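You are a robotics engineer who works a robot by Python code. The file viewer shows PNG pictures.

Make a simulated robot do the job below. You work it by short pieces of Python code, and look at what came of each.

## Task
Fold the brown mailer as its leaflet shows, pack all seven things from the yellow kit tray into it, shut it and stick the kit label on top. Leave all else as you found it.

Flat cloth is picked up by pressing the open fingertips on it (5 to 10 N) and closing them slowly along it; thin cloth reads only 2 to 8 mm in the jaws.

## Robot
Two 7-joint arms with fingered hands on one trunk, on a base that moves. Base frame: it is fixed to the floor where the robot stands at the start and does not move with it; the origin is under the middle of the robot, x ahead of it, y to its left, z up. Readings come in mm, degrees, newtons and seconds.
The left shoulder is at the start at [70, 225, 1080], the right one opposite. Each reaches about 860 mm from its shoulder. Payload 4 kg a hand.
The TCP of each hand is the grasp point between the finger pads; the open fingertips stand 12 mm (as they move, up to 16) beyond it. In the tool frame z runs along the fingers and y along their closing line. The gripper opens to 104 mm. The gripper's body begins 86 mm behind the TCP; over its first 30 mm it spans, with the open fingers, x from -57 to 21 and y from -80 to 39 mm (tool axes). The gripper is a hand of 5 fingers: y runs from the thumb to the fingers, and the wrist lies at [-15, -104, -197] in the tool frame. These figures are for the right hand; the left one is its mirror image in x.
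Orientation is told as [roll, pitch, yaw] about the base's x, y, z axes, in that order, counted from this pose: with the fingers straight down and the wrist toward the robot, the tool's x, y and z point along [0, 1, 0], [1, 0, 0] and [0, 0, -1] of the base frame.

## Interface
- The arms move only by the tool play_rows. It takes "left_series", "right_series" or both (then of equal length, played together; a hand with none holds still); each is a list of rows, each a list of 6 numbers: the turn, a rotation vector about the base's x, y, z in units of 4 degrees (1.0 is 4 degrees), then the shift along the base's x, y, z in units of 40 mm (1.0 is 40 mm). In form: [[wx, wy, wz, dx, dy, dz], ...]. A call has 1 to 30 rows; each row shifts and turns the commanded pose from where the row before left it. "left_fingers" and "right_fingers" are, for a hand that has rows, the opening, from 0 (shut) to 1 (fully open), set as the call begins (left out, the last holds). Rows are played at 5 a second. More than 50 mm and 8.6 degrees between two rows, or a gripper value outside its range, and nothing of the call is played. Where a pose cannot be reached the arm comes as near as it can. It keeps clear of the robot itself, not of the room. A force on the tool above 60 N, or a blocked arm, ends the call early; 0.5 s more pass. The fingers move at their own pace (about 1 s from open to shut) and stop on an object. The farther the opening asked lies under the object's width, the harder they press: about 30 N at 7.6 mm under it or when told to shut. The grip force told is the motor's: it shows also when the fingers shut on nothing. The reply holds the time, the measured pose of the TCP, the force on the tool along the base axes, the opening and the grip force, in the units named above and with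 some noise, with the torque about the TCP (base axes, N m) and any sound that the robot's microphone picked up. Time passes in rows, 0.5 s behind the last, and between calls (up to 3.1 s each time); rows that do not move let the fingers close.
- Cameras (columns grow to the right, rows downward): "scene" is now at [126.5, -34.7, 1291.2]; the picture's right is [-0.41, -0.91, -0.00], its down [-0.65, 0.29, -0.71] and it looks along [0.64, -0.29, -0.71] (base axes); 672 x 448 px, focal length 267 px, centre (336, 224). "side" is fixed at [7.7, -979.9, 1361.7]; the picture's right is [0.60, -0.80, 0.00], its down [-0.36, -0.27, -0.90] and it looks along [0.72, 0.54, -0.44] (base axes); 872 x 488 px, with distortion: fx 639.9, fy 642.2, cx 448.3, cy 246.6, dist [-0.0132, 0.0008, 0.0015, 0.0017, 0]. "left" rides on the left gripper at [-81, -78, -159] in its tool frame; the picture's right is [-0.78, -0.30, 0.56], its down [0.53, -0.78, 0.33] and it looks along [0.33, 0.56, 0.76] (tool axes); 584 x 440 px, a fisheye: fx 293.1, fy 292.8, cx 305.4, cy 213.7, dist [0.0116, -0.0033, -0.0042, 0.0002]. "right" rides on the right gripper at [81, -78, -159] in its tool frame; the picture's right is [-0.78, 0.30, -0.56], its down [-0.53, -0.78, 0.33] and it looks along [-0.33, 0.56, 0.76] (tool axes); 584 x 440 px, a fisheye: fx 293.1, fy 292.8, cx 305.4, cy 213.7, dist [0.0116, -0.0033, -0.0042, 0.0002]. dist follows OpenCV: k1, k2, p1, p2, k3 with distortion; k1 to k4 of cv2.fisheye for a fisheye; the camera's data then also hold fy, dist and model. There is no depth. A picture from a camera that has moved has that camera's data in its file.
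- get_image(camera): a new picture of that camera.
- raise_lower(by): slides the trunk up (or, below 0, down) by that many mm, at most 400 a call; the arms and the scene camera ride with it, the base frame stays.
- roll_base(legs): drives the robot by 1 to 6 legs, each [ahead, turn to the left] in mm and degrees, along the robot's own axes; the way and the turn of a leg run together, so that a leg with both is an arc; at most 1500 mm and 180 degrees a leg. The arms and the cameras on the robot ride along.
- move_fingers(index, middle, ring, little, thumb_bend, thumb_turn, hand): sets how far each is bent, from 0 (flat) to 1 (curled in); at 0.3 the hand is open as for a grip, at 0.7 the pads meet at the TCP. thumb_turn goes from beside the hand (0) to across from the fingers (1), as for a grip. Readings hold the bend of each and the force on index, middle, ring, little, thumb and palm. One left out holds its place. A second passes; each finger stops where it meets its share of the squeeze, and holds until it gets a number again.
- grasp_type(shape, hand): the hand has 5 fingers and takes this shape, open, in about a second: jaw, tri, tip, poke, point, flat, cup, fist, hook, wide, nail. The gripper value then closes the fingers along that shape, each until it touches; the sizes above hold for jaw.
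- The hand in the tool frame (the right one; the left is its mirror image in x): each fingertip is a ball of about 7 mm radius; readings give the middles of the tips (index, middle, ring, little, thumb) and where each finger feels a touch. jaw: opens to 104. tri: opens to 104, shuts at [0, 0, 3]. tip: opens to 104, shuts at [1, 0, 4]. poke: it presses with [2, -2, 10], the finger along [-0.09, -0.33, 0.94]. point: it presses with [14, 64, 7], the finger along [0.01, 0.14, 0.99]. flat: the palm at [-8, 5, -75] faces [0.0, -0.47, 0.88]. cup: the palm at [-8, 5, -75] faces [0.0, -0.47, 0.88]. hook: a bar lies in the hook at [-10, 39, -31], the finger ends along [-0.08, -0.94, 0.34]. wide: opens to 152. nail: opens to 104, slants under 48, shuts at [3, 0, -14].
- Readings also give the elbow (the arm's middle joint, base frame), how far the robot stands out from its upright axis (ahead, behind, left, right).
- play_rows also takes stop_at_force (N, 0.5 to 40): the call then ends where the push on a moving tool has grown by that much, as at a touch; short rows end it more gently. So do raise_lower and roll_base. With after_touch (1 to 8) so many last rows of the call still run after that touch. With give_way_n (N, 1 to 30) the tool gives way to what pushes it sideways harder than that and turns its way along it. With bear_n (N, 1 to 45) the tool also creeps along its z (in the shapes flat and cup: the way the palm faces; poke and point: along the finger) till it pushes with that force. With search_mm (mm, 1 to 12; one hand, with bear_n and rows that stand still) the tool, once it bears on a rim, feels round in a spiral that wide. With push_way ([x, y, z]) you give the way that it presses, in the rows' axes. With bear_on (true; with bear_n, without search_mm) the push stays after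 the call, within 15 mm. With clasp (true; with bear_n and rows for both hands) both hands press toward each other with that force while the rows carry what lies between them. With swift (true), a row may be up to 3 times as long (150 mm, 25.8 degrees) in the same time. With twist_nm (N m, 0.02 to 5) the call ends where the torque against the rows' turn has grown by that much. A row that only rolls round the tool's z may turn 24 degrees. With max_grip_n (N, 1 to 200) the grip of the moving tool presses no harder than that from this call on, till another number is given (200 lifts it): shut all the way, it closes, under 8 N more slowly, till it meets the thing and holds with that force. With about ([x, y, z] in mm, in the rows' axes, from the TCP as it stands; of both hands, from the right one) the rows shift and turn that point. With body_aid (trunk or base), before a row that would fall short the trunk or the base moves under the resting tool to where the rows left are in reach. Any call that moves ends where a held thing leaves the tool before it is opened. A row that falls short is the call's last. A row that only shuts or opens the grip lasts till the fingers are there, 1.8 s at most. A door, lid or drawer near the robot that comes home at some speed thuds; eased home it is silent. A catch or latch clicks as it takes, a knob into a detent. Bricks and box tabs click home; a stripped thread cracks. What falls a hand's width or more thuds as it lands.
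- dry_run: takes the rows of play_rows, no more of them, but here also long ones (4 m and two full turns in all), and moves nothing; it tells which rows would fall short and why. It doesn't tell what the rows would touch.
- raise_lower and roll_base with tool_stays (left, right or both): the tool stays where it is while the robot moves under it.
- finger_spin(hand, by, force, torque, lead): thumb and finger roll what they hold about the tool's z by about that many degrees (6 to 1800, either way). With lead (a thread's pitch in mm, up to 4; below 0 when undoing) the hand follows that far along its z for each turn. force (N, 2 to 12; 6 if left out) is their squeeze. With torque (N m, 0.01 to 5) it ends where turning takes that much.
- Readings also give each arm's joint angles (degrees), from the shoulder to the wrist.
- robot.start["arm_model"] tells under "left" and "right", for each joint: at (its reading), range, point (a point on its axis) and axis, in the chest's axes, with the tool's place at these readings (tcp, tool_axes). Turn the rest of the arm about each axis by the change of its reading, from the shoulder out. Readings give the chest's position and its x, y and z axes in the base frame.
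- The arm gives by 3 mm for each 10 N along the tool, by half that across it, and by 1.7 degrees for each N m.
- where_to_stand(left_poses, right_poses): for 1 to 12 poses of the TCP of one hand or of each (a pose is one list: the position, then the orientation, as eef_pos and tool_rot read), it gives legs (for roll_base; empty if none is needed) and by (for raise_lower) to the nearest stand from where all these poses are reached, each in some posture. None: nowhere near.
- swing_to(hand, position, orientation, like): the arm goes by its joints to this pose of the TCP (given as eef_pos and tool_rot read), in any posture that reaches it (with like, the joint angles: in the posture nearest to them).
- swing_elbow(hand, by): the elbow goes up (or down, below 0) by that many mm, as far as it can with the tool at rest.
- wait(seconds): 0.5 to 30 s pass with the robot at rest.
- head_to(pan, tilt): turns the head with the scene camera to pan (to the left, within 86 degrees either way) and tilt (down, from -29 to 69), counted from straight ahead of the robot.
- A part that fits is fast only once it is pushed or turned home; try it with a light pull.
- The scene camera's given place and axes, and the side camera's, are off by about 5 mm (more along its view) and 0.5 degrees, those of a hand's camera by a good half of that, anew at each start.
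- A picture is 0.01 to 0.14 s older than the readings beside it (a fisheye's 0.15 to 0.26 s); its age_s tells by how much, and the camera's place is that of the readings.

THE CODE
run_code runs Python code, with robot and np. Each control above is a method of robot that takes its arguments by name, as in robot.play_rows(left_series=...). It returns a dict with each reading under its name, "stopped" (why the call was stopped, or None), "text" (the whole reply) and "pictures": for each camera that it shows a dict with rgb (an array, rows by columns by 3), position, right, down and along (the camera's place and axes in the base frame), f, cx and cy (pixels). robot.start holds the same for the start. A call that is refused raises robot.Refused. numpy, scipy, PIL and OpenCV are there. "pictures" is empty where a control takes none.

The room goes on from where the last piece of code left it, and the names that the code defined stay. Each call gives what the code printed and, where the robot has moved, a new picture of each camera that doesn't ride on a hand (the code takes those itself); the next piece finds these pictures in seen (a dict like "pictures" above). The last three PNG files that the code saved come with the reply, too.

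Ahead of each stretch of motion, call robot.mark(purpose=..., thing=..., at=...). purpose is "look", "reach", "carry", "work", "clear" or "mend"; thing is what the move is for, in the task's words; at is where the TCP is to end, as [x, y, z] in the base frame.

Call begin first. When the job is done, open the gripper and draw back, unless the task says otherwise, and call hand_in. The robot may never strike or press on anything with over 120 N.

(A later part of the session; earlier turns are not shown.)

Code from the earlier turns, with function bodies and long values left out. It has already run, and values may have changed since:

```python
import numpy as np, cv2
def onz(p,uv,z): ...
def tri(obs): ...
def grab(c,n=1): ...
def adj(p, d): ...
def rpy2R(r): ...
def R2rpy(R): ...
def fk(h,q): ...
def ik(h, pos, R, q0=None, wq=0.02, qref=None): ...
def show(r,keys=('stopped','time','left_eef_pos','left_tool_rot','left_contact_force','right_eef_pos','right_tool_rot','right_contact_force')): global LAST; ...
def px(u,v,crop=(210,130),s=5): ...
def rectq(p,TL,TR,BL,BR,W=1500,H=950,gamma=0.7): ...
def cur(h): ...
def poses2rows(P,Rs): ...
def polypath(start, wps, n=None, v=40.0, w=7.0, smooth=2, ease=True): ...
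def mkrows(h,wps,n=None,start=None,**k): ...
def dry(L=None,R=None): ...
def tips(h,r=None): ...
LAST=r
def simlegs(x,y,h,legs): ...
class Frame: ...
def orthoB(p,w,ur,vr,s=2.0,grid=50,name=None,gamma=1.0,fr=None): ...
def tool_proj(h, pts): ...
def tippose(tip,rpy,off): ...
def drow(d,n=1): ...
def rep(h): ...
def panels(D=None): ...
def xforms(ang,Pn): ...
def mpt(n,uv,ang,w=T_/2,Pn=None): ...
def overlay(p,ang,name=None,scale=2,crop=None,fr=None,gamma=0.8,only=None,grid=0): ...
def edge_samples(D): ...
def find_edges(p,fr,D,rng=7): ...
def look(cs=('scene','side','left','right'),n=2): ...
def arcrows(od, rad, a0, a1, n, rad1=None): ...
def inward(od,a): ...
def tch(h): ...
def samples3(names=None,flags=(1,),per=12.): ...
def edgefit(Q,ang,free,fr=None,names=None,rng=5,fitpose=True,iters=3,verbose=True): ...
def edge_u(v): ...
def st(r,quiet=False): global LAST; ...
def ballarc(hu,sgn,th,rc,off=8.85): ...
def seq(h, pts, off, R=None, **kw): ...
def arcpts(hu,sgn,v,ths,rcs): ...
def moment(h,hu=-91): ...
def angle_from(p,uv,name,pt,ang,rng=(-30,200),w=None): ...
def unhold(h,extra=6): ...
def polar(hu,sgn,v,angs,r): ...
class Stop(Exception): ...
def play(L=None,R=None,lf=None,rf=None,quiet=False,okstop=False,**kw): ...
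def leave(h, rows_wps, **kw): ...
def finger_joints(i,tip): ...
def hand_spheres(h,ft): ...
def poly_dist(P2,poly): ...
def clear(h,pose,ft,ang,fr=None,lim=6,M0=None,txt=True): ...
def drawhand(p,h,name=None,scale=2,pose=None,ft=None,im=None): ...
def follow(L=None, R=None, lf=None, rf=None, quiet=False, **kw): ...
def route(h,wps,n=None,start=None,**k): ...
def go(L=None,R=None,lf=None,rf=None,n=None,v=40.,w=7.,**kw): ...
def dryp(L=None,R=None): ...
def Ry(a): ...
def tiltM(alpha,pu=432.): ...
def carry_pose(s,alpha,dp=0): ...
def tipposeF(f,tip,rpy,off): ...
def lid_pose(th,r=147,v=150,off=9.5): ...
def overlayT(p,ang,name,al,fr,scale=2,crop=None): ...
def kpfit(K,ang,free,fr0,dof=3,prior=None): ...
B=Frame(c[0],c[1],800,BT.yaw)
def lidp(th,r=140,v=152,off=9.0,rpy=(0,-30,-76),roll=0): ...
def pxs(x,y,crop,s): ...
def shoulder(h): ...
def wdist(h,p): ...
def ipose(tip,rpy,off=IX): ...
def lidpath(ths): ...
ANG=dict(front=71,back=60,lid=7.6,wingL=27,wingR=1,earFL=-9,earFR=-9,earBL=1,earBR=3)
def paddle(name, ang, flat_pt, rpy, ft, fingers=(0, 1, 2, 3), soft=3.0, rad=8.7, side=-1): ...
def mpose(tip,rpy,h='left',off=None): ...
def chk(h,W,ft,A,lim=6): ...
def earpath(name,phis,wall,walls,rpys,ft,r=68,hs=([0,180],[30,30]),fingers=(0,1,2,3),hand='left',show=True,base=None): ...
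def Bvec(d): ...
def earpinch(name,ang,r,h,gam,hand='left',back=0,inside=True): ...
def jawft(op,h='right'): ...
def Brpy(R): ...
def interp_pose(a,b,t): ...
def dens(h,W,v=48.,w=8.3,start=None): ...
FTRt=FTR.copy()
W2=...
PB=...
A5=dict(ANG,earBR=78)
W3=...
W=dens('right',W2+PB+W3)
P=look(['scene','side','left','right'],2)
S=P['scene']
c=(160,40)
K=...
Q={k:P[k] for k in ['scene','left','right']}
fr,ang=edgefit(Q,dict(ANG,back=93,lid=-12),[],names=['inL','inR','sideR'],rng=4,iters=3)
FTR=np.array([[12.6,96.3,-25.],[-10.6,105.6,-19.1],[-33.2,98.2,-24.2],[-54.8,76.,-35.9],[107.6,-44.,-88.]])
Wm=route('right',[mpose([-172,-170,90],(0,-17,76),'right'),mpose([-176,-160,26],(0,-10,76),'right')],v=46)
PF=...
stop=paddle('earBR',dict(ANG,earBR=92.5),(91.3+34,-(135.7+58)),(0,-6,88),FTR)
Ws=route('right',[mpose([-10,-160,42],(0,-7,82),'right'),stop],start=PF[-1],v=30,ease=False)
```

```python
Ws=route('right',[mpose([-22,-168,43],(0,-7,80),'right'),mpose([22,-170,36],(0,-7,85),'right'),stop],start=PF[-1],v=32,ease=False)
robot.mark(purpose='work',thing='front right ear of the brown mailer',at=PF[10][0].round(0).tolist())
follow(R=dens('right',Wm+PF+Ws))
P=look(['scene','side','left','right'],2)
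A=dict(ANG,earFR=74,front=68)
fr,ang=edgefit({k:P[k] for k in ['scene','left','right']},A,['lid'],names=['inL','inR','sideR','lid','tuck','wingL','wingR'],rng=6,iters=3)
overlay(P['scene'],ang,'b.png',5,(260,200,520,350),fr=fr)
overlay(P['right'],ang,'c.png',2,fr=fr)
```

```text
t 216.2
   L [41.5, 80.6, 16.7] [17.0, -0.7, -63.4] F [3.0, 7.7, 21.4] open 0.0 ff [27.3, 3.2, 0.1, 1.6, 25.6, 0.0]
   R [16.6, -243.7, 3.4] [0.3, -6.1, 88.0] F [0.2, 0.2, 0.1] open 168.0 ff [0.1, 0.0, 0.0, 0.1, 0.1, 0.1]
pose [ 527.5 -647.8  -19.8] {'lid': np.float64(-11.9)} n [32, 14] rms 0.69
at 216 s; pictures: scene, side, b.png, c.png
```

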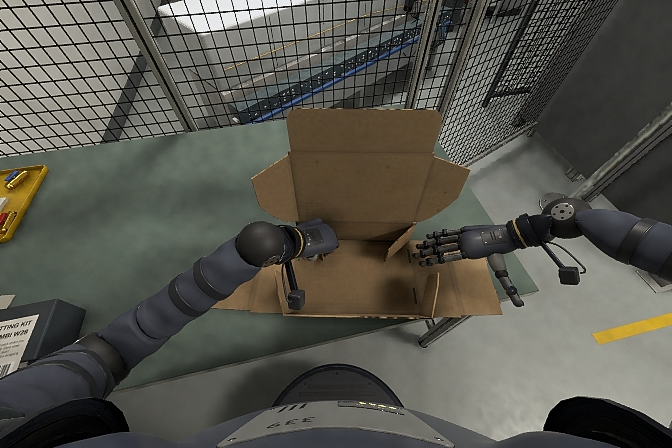

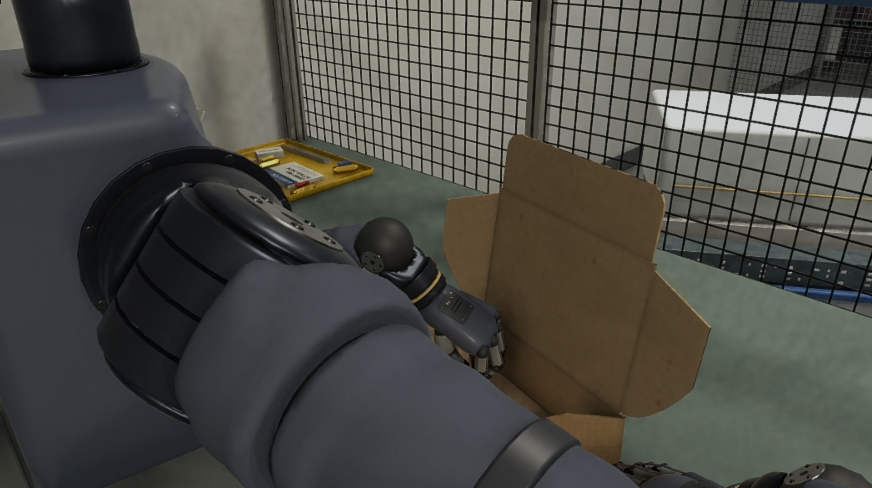

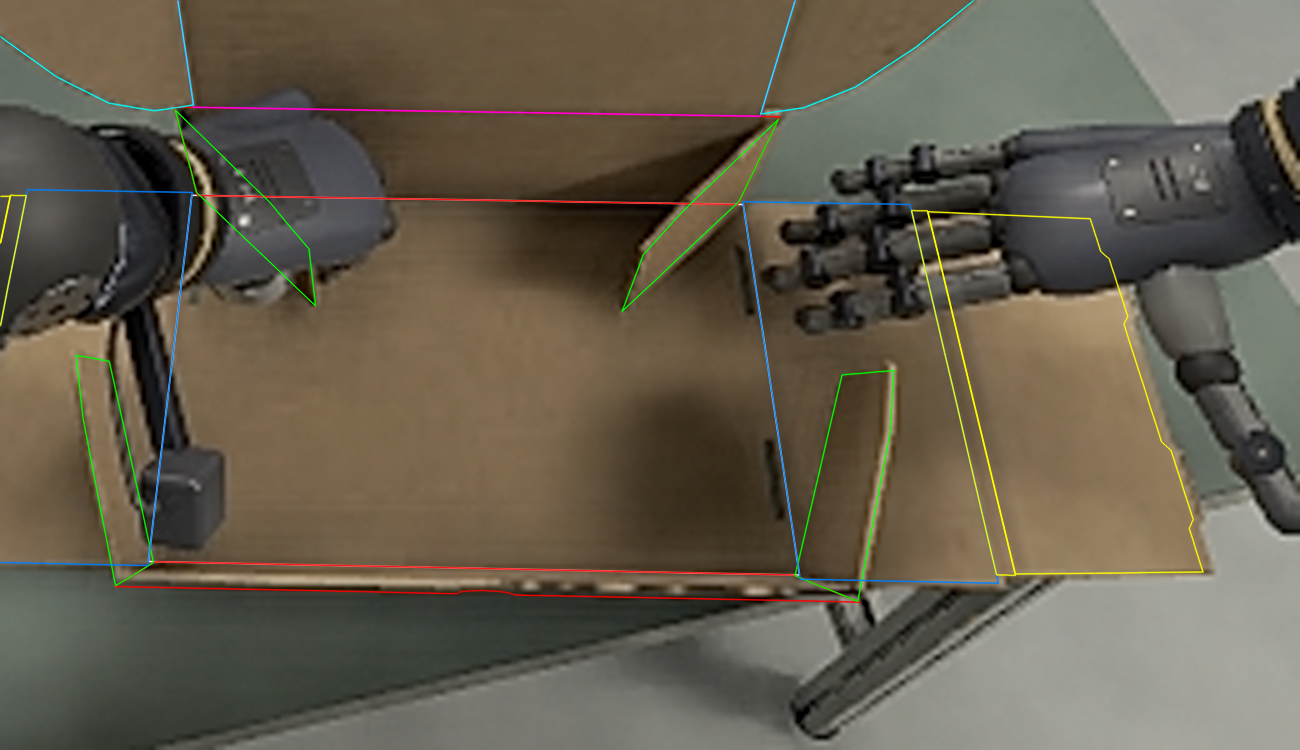

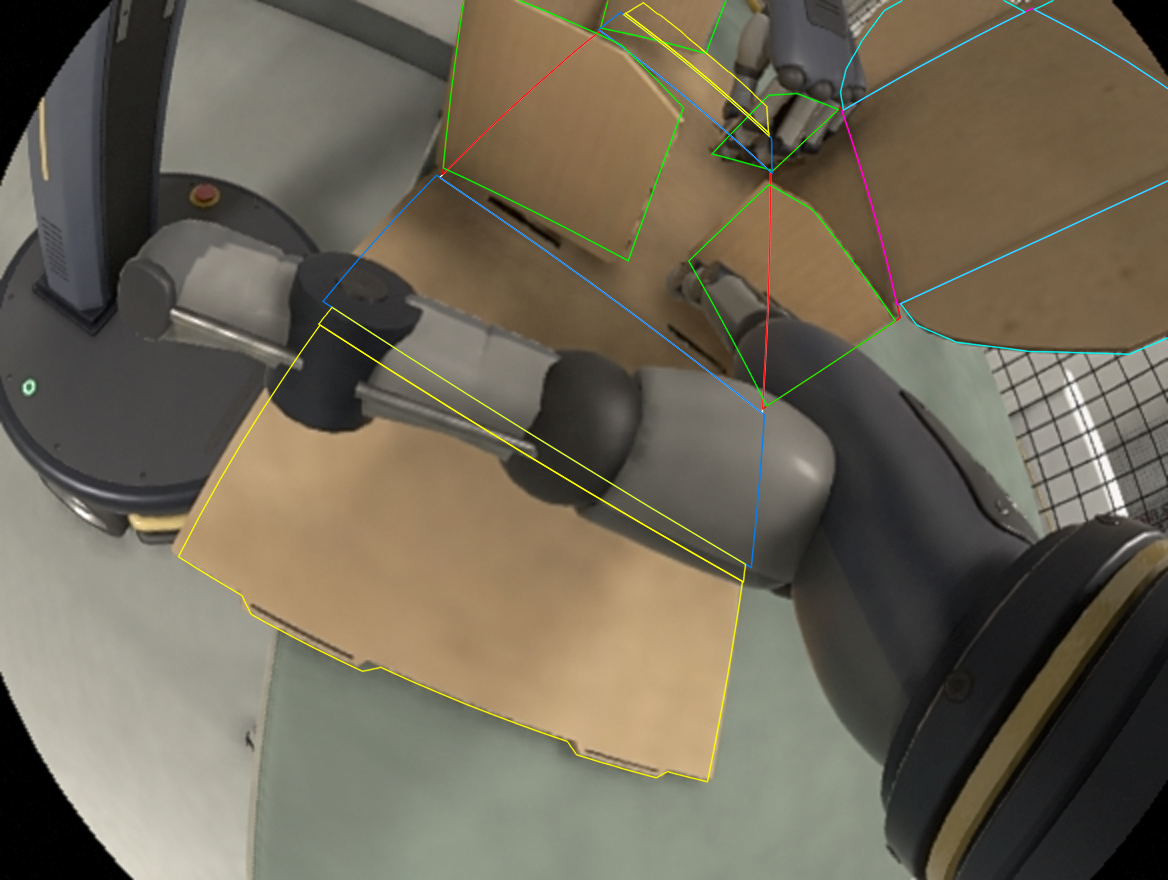

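```python
ANG.update(earFR=74,front=69.5)
B.set(528.0,-647.6,800,-19.7)
def brow(d,rv=(0,0,0)): return [float(x) for x in np.r_[Bvec(rv)/4,Bvec(d)/40]]
rows=[brow([1,3,6]),brow([0,3,5]),brow([-4,7,3]),brow([-3.5,8,0.5]),brow([-2,7,0]),brow([0,0,0])]
robot.mark(purpose='mend',thing='back right ear of the brown mailer (set to a right angle)',at=B.w([31,104,18]).round(0).tolist())
r=robot.play_rows(left_series=rows); st(r)
P=look(['scene','right'],1)
overlay(P['scene'],dict(ANG,earBR=92,earBL=117,back=88),'b.png',5,(260,200,520,350))
overlay(P['right'],dict(ANG,earBR=92,earBL=117,back=88),'c.png',2)
print(B.l(tips('left')).round(1))
```

```text
t 217.8
   L [29.3, 107.2, 22.3] [15.8, 0.1, -63.9] F [-0.2, -0.5, 1.9] open 0.0 ff [14.1, 6.3, 2.1, 0.1, 22.0, 0.0]
   R [18.0, -245.4, 2.5] [0.2, -6.1, 87.9] F [-0.7, -0.2, 0.0] open 168.0 ff [0.1, 0.1, 0.1, 0.1, 0.0, 0.0]
[[ 28.1 102.7  16.7]
 [ 40.3 108.3  23.1]
 [ 53.  116.9  30.5]
 [ 63.1 122.1  46. ]
 [ 25.6 113.6  20.2]]
at 218 s; pictures: scene, side, b.png, c.png
```

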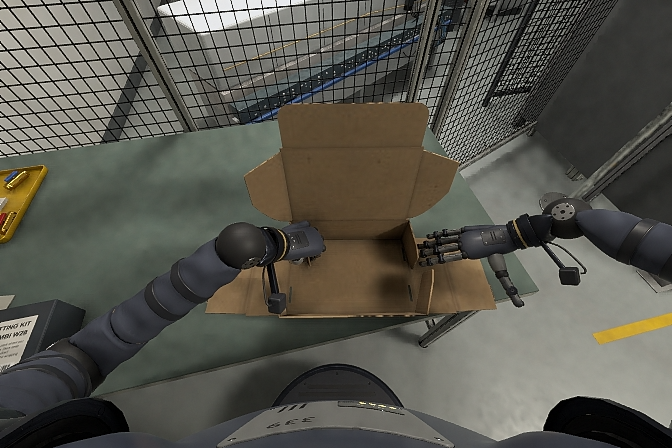

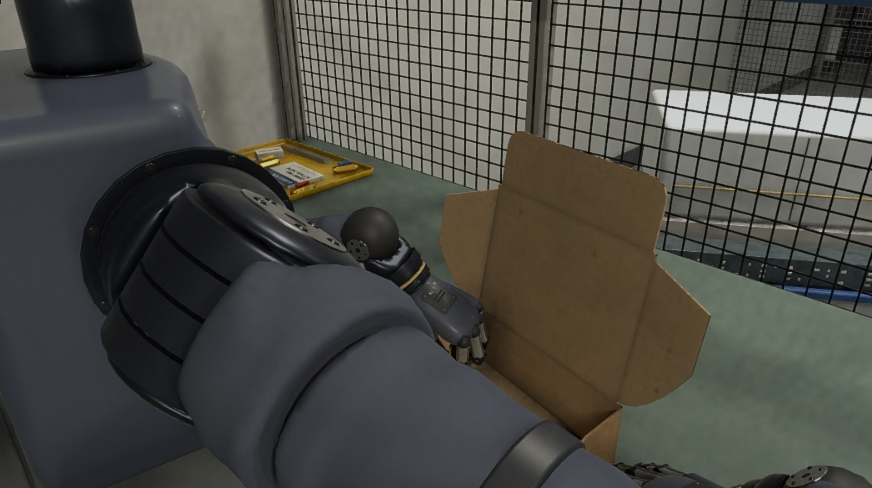

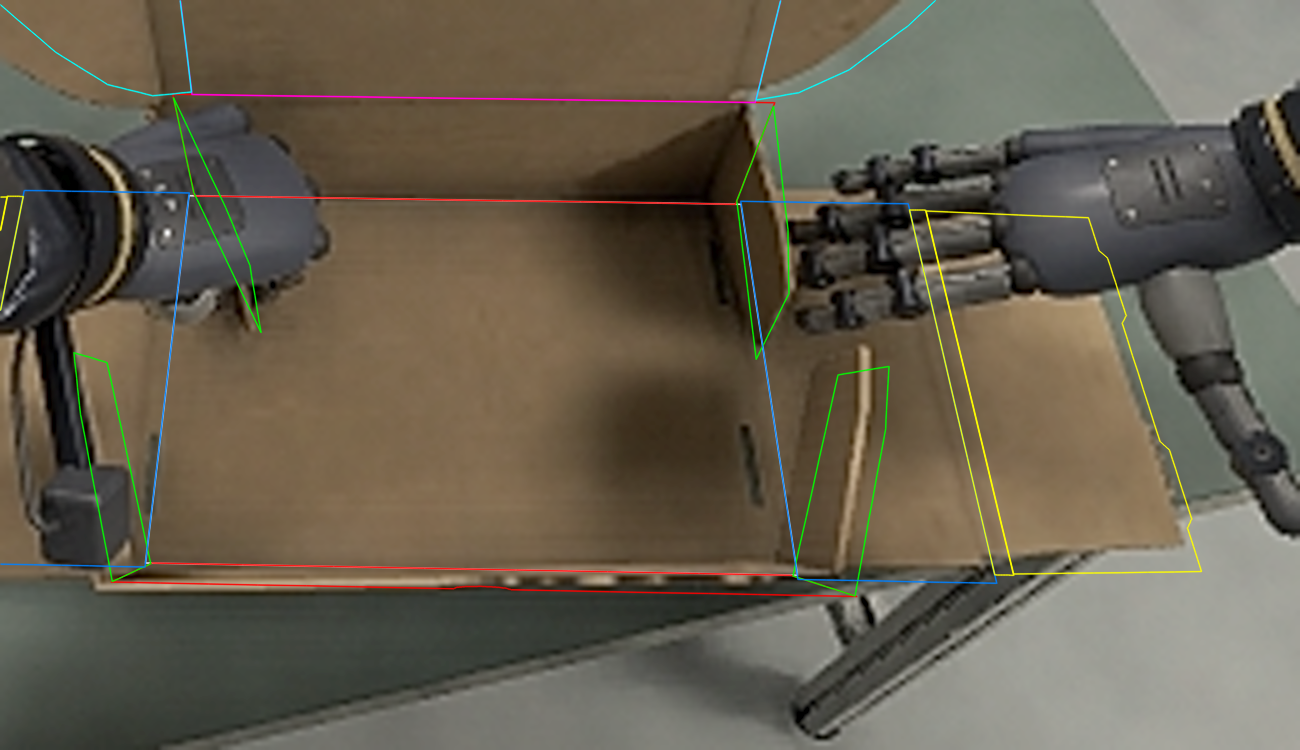

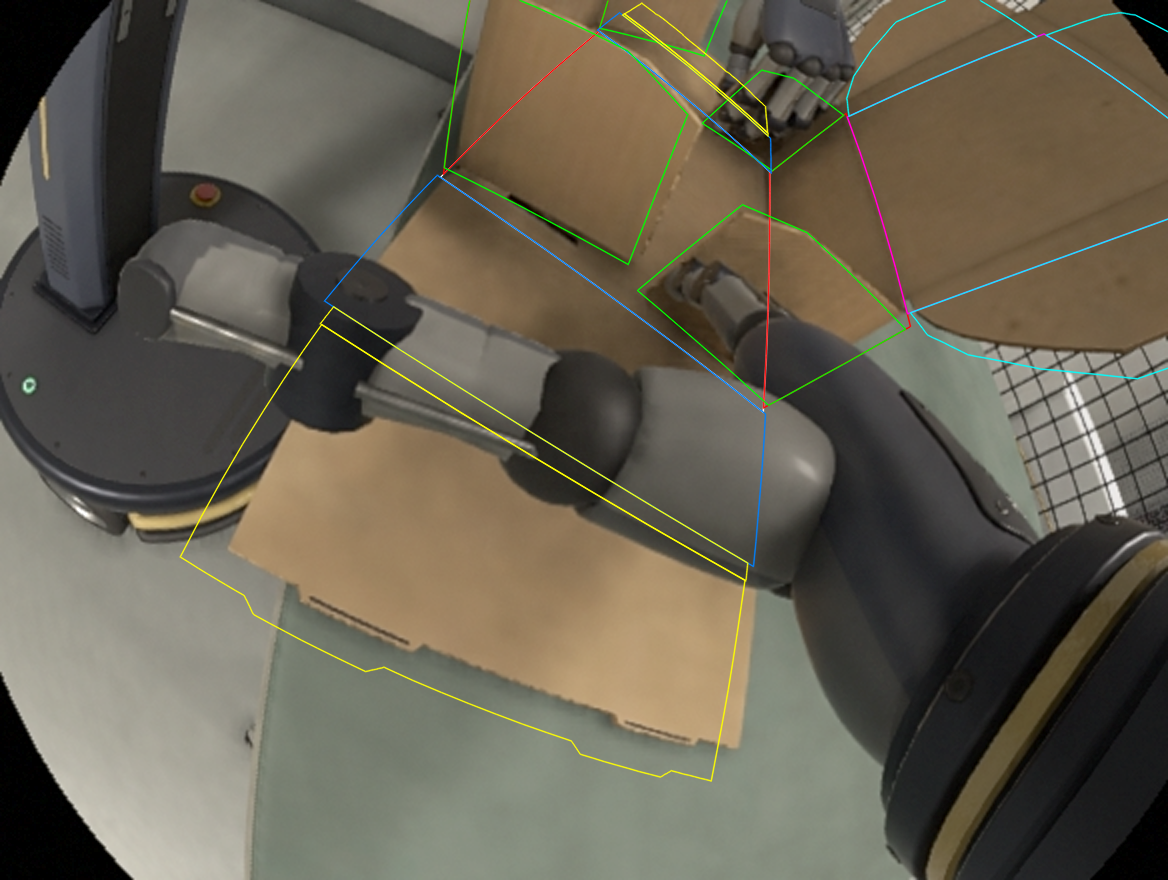

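```python
def refit(P,A,free=('lid',),names=('inL','inR','sideR','sideL','lid','tuck','wingL','wingR'),rng=7,cams=('scene','left','right','side'),guess=None,setB=True):
    fr=guess or B
    for rg in (rng,4):
        fr,A=edgefit({k:P[k] for k in cams if k in P},A,list(free),fr=fr,names=list(names),rng=rg,iters=3,verbose=(rg==4))
    if setB: B.set(fr.o[0],fr.o[1],800,fr.yaw)
    return A
P=look(['scene','side','left','right'],2)
A=refit(P,dict(ANG,back=89,earBR=80,earBL=119),free=('lid','back'),guess=Frame(535,-637,800,-17.8))
print(edge_u(-309),edge_u(-280),B.l(tips('right')).round(1),B.l(cur('left')[0]).round(1))
overlay(P['scene'],A,'b.png',5,(260,200,520,350))
overlay(P['right'],A,'c.png',2)
```

```text
pose [ 531.2 -638.3  -17.9] {'lid': np.float64(-8.4), 'back': np.float64(87.9)} n [41, 1, 13, 24] rms 0.92
-70.09140212123671 -76.08071759764667 [[   5.7 -162.3   36.6]
 [  28.3 -153.9   32.9]
 [  49.2 -162.6   36.4]
 [  69.8 -189.1   45.6]
 [-100.1 -303.9   87.2]] [32.4 96.4 22.3]
at 218 s; pictures: b.png, c.png
```

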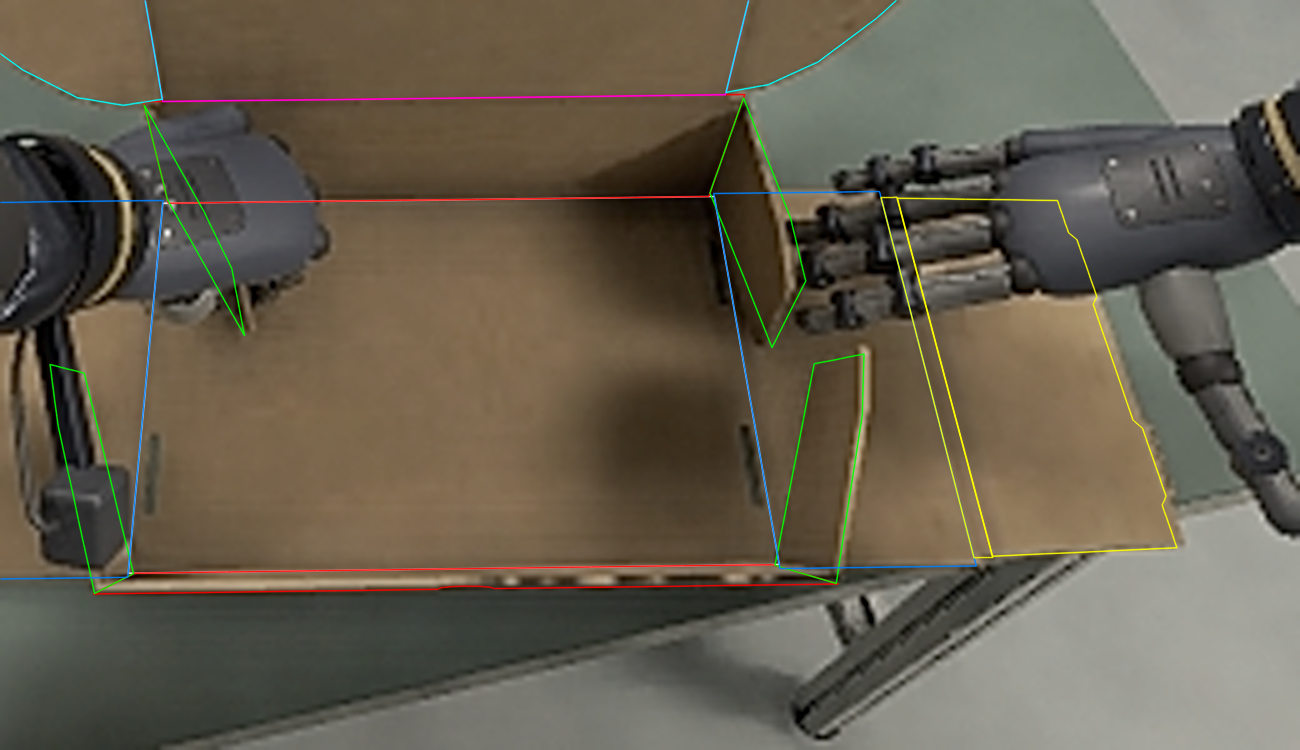

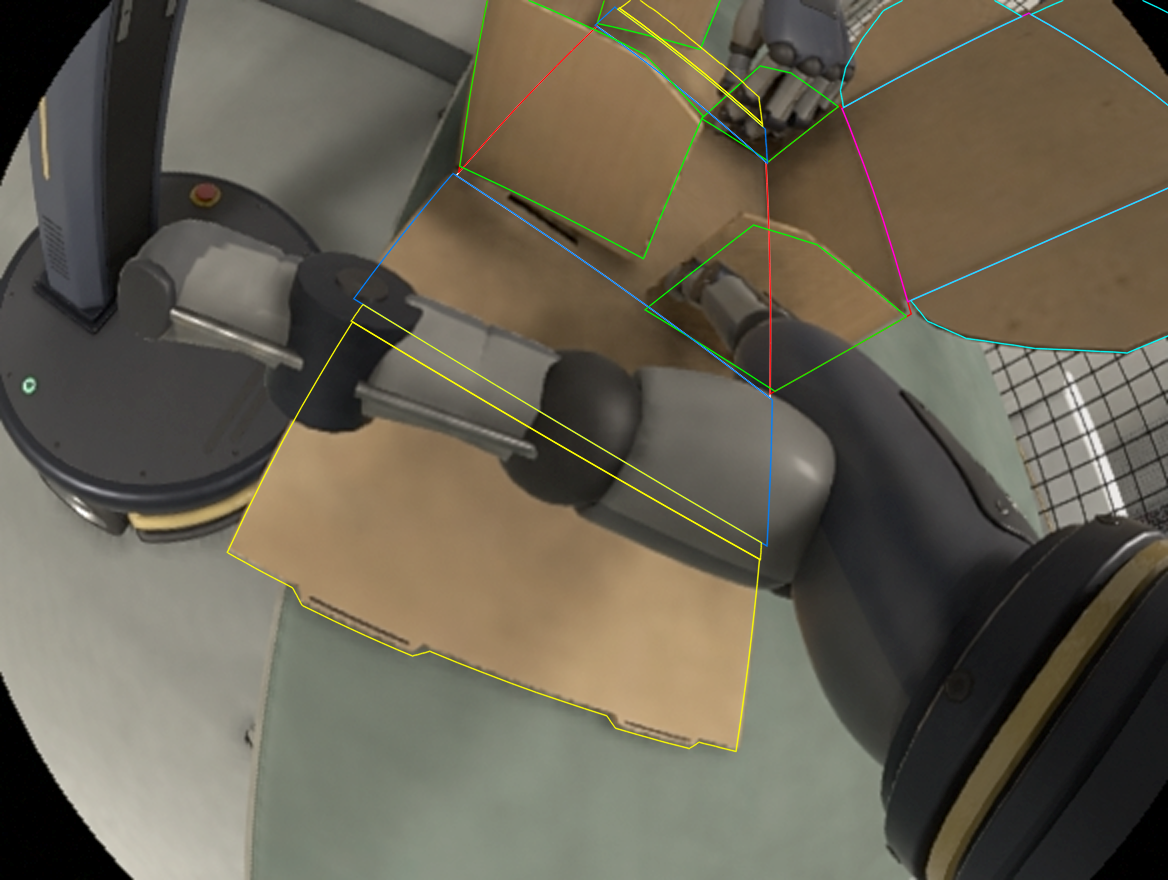

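```python
L=[brow([-4,-2.5,0])]*3+[brow([0,0,0])]
R=[brow([-4,0.2,0])]*3+[brow([0,0,0])]
r=robot.play_rows(left_series=L,right_series=R); st(r)
r=robot.play_rows(left_series=[[0.]*6]*4,bear_n=24,push_way=[0,0,-1],bear_on=True); st(r)
P=look(['scene','side','left','right'],2)
g=Frame(*(B.w([-12,-7,0])[:2]),800,B.yaw)
A=refit(P,dict(ANG,back=92,lid=-11,earBR=92,earBL=119),free=('lid','back'),guess=g)
print(edge_u(-309),edge_u(-280),B.l(tips('right')).round(1),B.l(cur('left')[0]).round(1))
overlay(P['scene'],A,'b.png',5,(260,200,520,350))
overlay(P['right'],A,'c.png',2)
overlay(P['left'],A,'a.png',2)
```

```text
t 219.5
   L [19.4, 90.0, 20.8] [15.8, 0.1, -65.6] F [-0.2, -0.8, 0.6] open 0.0 ff [14.3, 5.7, 2.0, 0.1, 21.9, 0.0]
   R [-2.2, -254.5, 4.0] [0.2, -6.1, 86.1] F [0.5, -0.4, -0.7] open 168.0 ff [0.0, 0.1, 0.0, 0.0, 0.1, 0.0]
t 220.6
   L [20.5, 89.5, 17.3] [16.5, -0.7, -65.6] F [0.5, 0.2, 24.3] open 0.0 ff [28.0, 4.3, 1.2, 0.1, 26.2, 0.0]
   R [-2.4, -253.4, 3.9] [0.1, -6.1, 86.1] F [0.4, -0.5, 0.4] open 168.0 ff [0.0, 0.5, 0.0, 0.0, 0.0, 0.0]
pose [ 520.6 -643.2  -15.5] {'lid': np.float64(-10.8), 'back': np.float64(92.2)} n [44, 13, 24] rms 0.8
-72.13104423485463 -76.87748134056336 [[  -4.4 -151.9   38. ]
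 [  18.6 -144.5   34.3]
 [  39.2 -154.1   37.9]
 [  58.6 -181.4   47.1]
 [-116.  -289.    88.5]] [33.1 96.2 17.3]
at 221 s; pictures: scene, side, b.png, c.png, a.png
```

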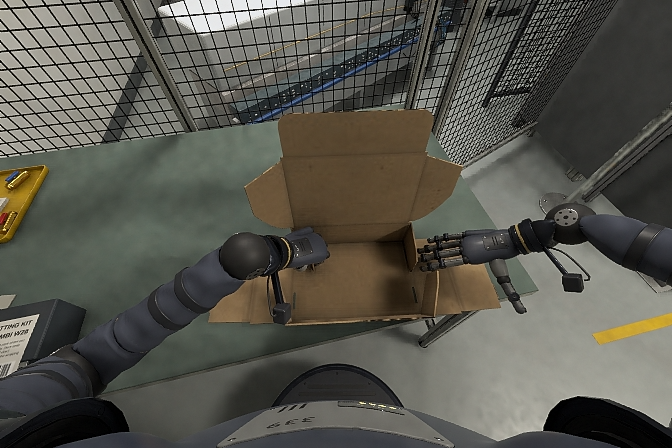

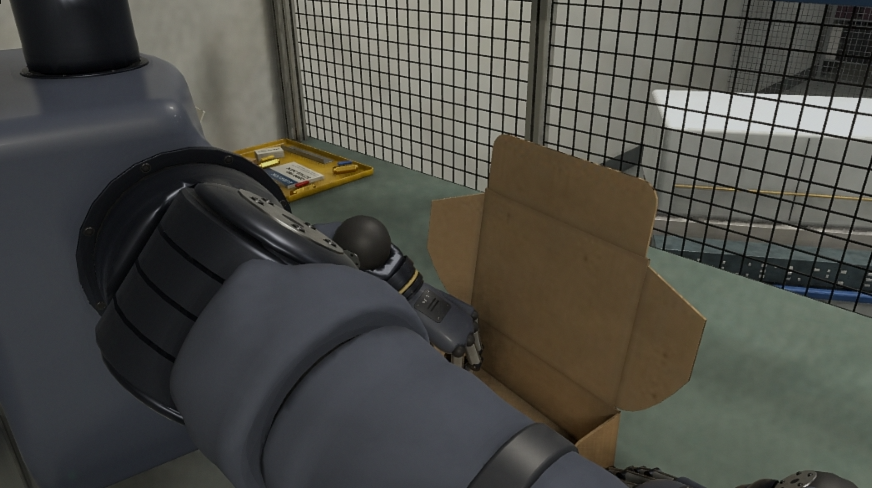

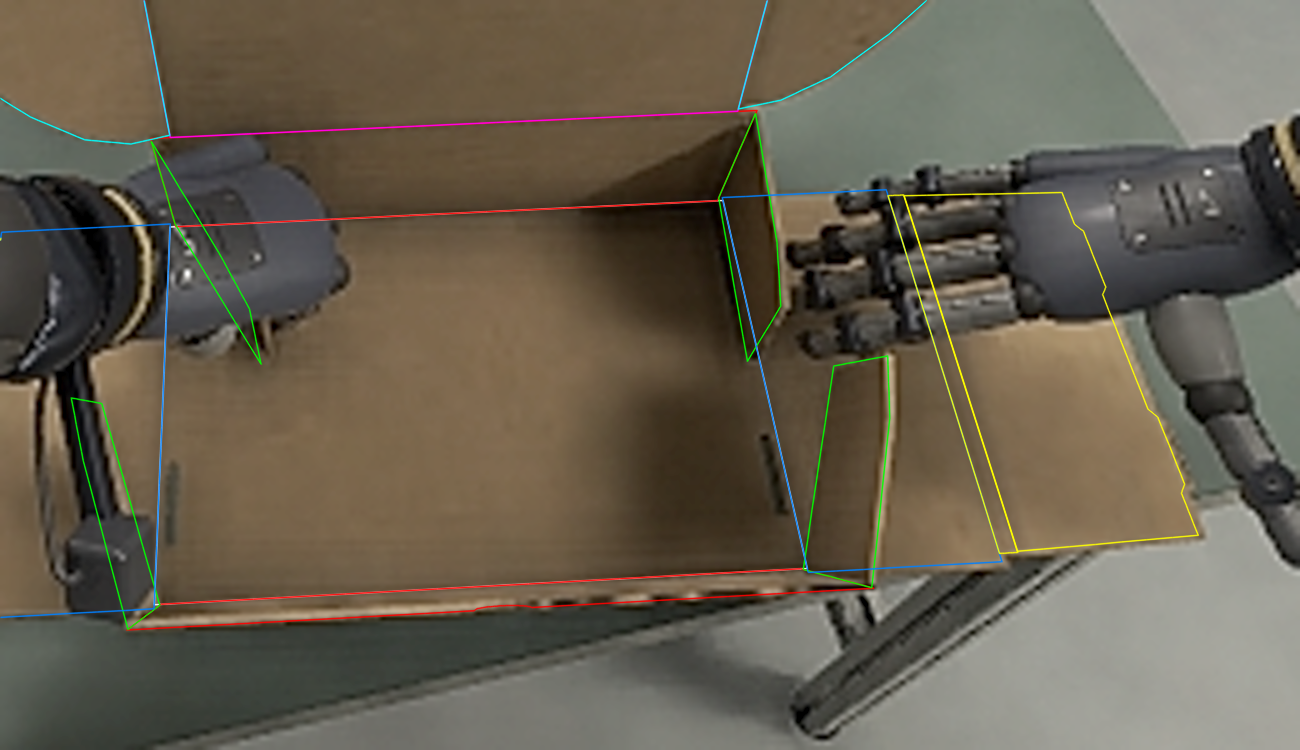

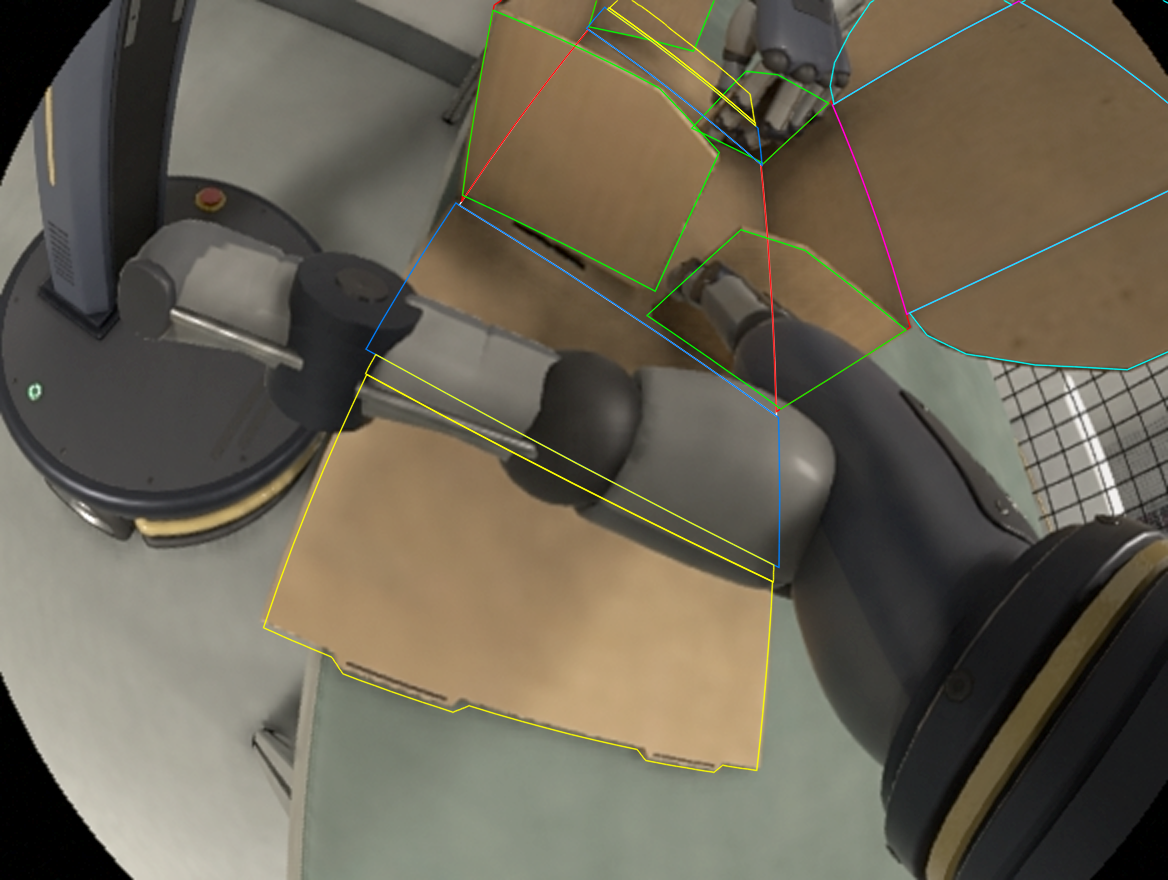

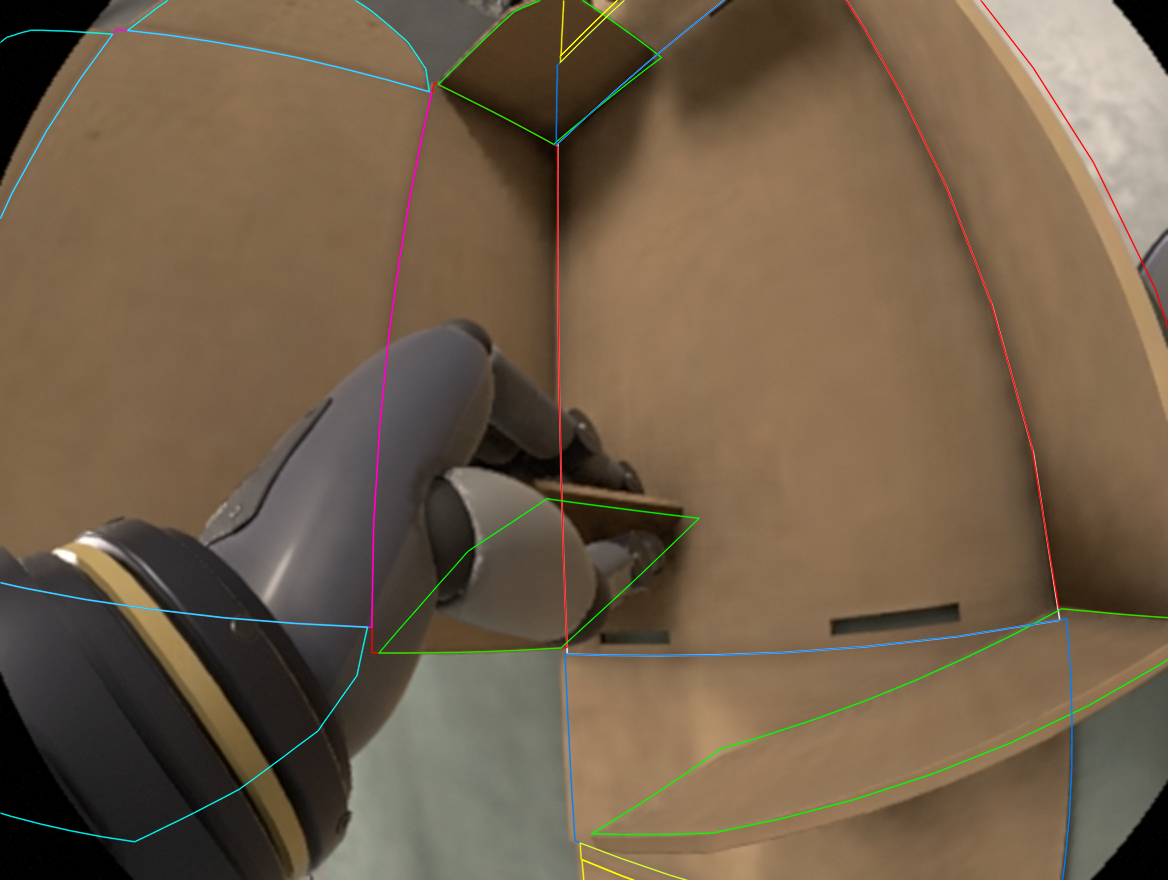

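```python
ANG=dict(A); ANG.update(earBL=122,earFL=74,front=70)
# table edge as seen by the right hand camera
Rr=P['right']
for px_ in [(319,655),(310,760),(303,860)]:
    X=B.l(onz(Rr,[pxs(*px_,(0,0),2)],800)[0]); print(X.round(1),edge_u(X[1]))
def flapA(beta,th,s='R',base=None):
    A=dict(base or ANG); A['side'+s]=beta; A['rim'+s]=th/2; A['in'+s]=th/2
    if beta>50: A['earF'+s]=max(A['earF'+s],min(90,74+(beta-54)*0.45))
    return A
def edgeclear(h,p,ft):
    T=B.l(p[0]+np.array(ft)@p[1].T); return [(round(edge_u(t[1])-t[0]-7.3,1),round(t[0],1),round(t[1]),round(t[2],1)) for t in T[:4]]
u0=mpose([-100,-303,-12],(0,-36,24),'right'); u1=mpose([-82.8,-299,-11],(0,-36,24),'right')
print(edgeclear('right',u1,FTR))
W=route('right',[mpose([5,-215,42],(0,-12,78),'right'),mpose([-70,-290,38],(0,-27,45),'right'),mpose([-106,-304,16],(0,-34,27),'right'),u0],v=46)+[u1]
chk('right',W,FTR,ANG,8)
print(dryp(R=dens('right',W)))
```

```text
[ -70.9 -310.5    0. ] -71.88130301338526
[ -65.5 -336.7    0. ] -67.59419168698035
[ -61.2 -362.5    0. ] -63.38183063945036
[(np.float64(18.5), np.float64(-102.3), -282, np.float64(-11.7)), (np.float64(1.7), np.float64(-82.8), -299, np.float64(-11.0)), (np.float64(4.7), np.float64(-81.8), -323, np.float64(-11.2)), (np.float64(23.5), np.float64(-95.7), -353, np.float64(-14.8))]
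[  14. -166.   37.] 427.0 index-earFR:5.6
[   6. -210.   41.] 445.0 
[  -5. -225.   42.] 439.0 
[ -17. -237.   41.] 431.0 
[ -30. -250.   41.] 426.0 
[ -44. -264.   40.] 424.0 
[ -58. -279.   39.] 424.0 
[ -73. -291.   36.] 426.0 
[ -84. -296.   29.] 425.0 
[ -96. -300.   22.] 427.0 
[-104. -304.    6.] 438.0 
[-100. -303.  -12.] 453.0 
[ -83. -299.  -11.] 449.0 middle-inR:3.3
every row is in reach
at 221 s; pictures: scene, side
```

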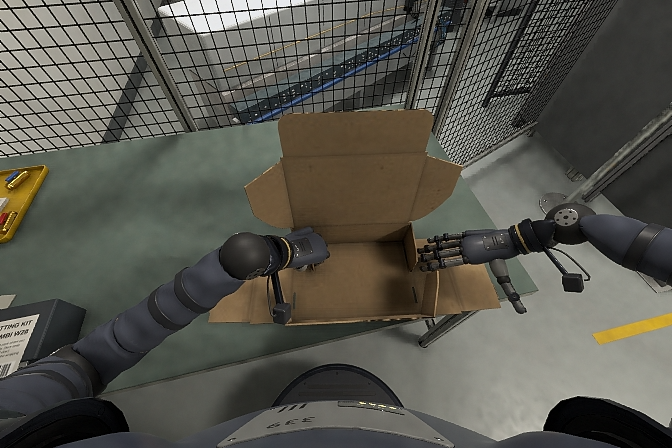

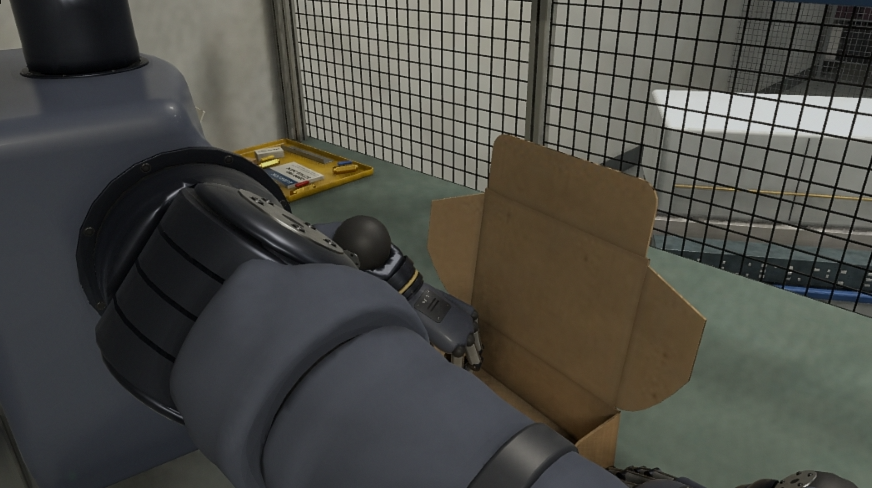

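```python
u1=mpose([-83.3,-298,-12],(0,-36,24),'right'); u0=mpose([-101,-302,-13],(0,-36,24),'right')
W=route('right',[mpose([5,-215,42],(0,-14,74),'right'),mpose([-70,-290,38],(0,-28,42),'right'),mpose([-107,-304,16],(0,-34,27),'right'),u0],v=46,w=8)+[interp_pose(u0,u1,.7),u1]
robot.mark(purpose='reach',thing='right side flap of the brown mailer',at=u1[0].round(0).tolist())
follow(R=dens('right',W))
print(B.l(tips('right')).round(1),LAST['right_touch'])
P=look(['scene','right'],2)
overlay(P['scene'],ANG,'b.png',6,(380,220,560,360))
overlay(P['right'],ANG,'c.png',4,(150,40,450,260))
```

```text
t 225.7
   L [33.2, 96.1, 17.4] [16.5, -0.8, -67.9] F [0.7, 2.0, 24.3] open 0.0 ff [30.3, 4.1, 1.0, 0.1, 26.2, 0.0]
   R [-154.4, -319.2, -89.9] [-0.3, -36.0, 24.3] F [0.4, 0.0, 0.2] open 168.0 ff [0.0, 0.0, 0.0, 0.0, 0.0, 0.0]
Traceback (most recent call last):
  File "code107", line 5, in <module>
    print(B.l(tips('right')).round(1),LAST['right_touch'])
                                      ~~~~^^^^^^^^^^^^^^^
KeyError: 'right_touch'
at 226 s; pictures: scene, side
```

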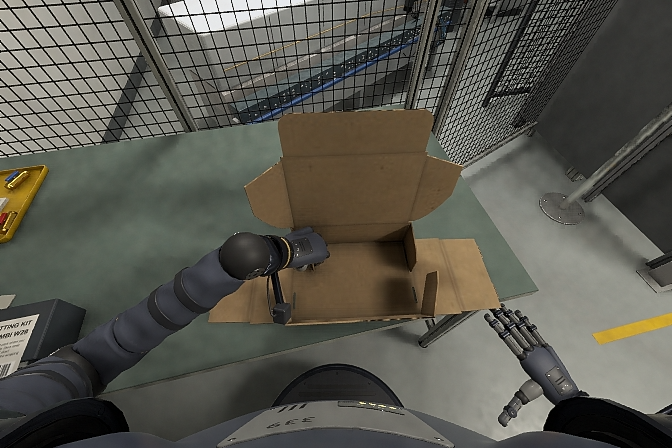

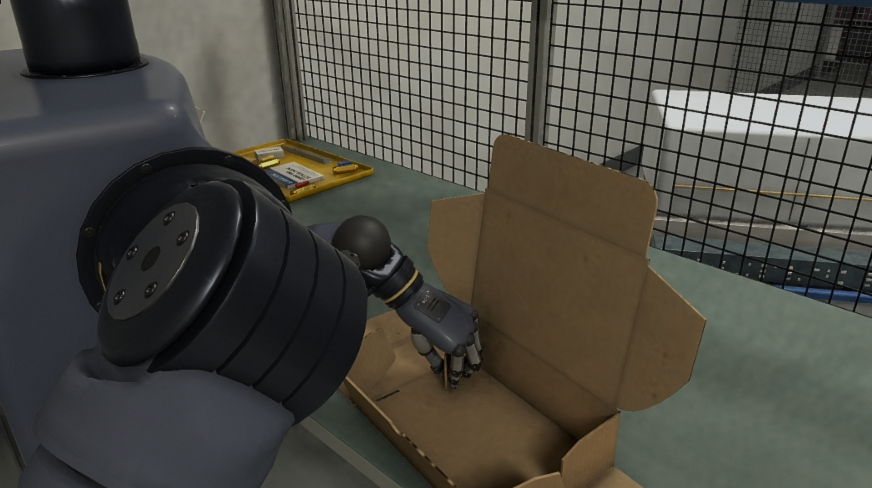

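```python
print(B.l(tips('right')).round(1))
P=look(['scene','right'],2)
overlay(P['right'],ANG,'c.png',4,(150,40,450,260))
def flappose(beta,th,u,r2,rpy,ft,s='R',fingers=(0,1,2,3),soft=4.):
    return paddle('in'+s,flapA(beta,th,s),(u,(230+r2)*(1 if s=='L' else -1)),rpy,ft,fingers,soft=soft)
PH1=[mpose([-83,-298,-2],(0,-36,24),'right'),mpose([-81,-297,8],(0,-36,25),'right'),mpose([-72,-295,20],(0,-35,30),'right')]
for beta,u,r2,rp in [(15,-58,63,(0,-33,38)),(20,-46,62,(0,-32,46)),(25,-36,62,(0,-30,54)),(30,-27,63,(0,-29,62)),(35,-20,64,(0,-28,70)),(40,-14,65,(0,-27,77)),(44,-10,66,(0,-26,84)),(47,-8,66,(0,-25,90))]:
    p=flappose(beta,10,u,r2,rp,FTR); PH1.append(p)
    print(beta,B.l(p[0]+p[1]@FTR[1]).round(0),wdist('right',p),clear('right',p,FTR,flapA(beta,10),lim=8))
print(dryp(R=dens('right',PH1)))
```

```text
[[-100.9 -283.2  -14.1]
 [ -82.4 -299.   -12.2]
 [ -81.1 -322.   -12.6]
 [ -96.  -353.1  -17. ]
 [-280.5 -258.5  -44.9]]
15 [ -41. -296.   43.] 433.0 index-inR:-0.7, middle-inR:4.8
20 [ -29. -288.   55.] 442.0 index-inR:-0.0, middle-inR:4.2
25 [ -19. -280.   67.] 449.0 index-inR:0.0, middle-inR:3.1
30 [ -13. -272.   80.] 461.0 index-inR:-0.0, middle-inR:1.3
35 [ -10. -263.   92.] 472.0 middle-inR:-0.0, index-inR:1.1
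40 [  -8. -255.  103.] 481.0 middle-inR:0.0, index-inR:3.5
44 [  -8. -249.  112.] 490.0 middle-inR:0.0, index-inR:6.1
47 [  -9. -243.  118.] 498.0 middle-inR:-0.0, ring-inR:6.6
every row is in reach
at 226 s; pictures: scene, side, c.png
```

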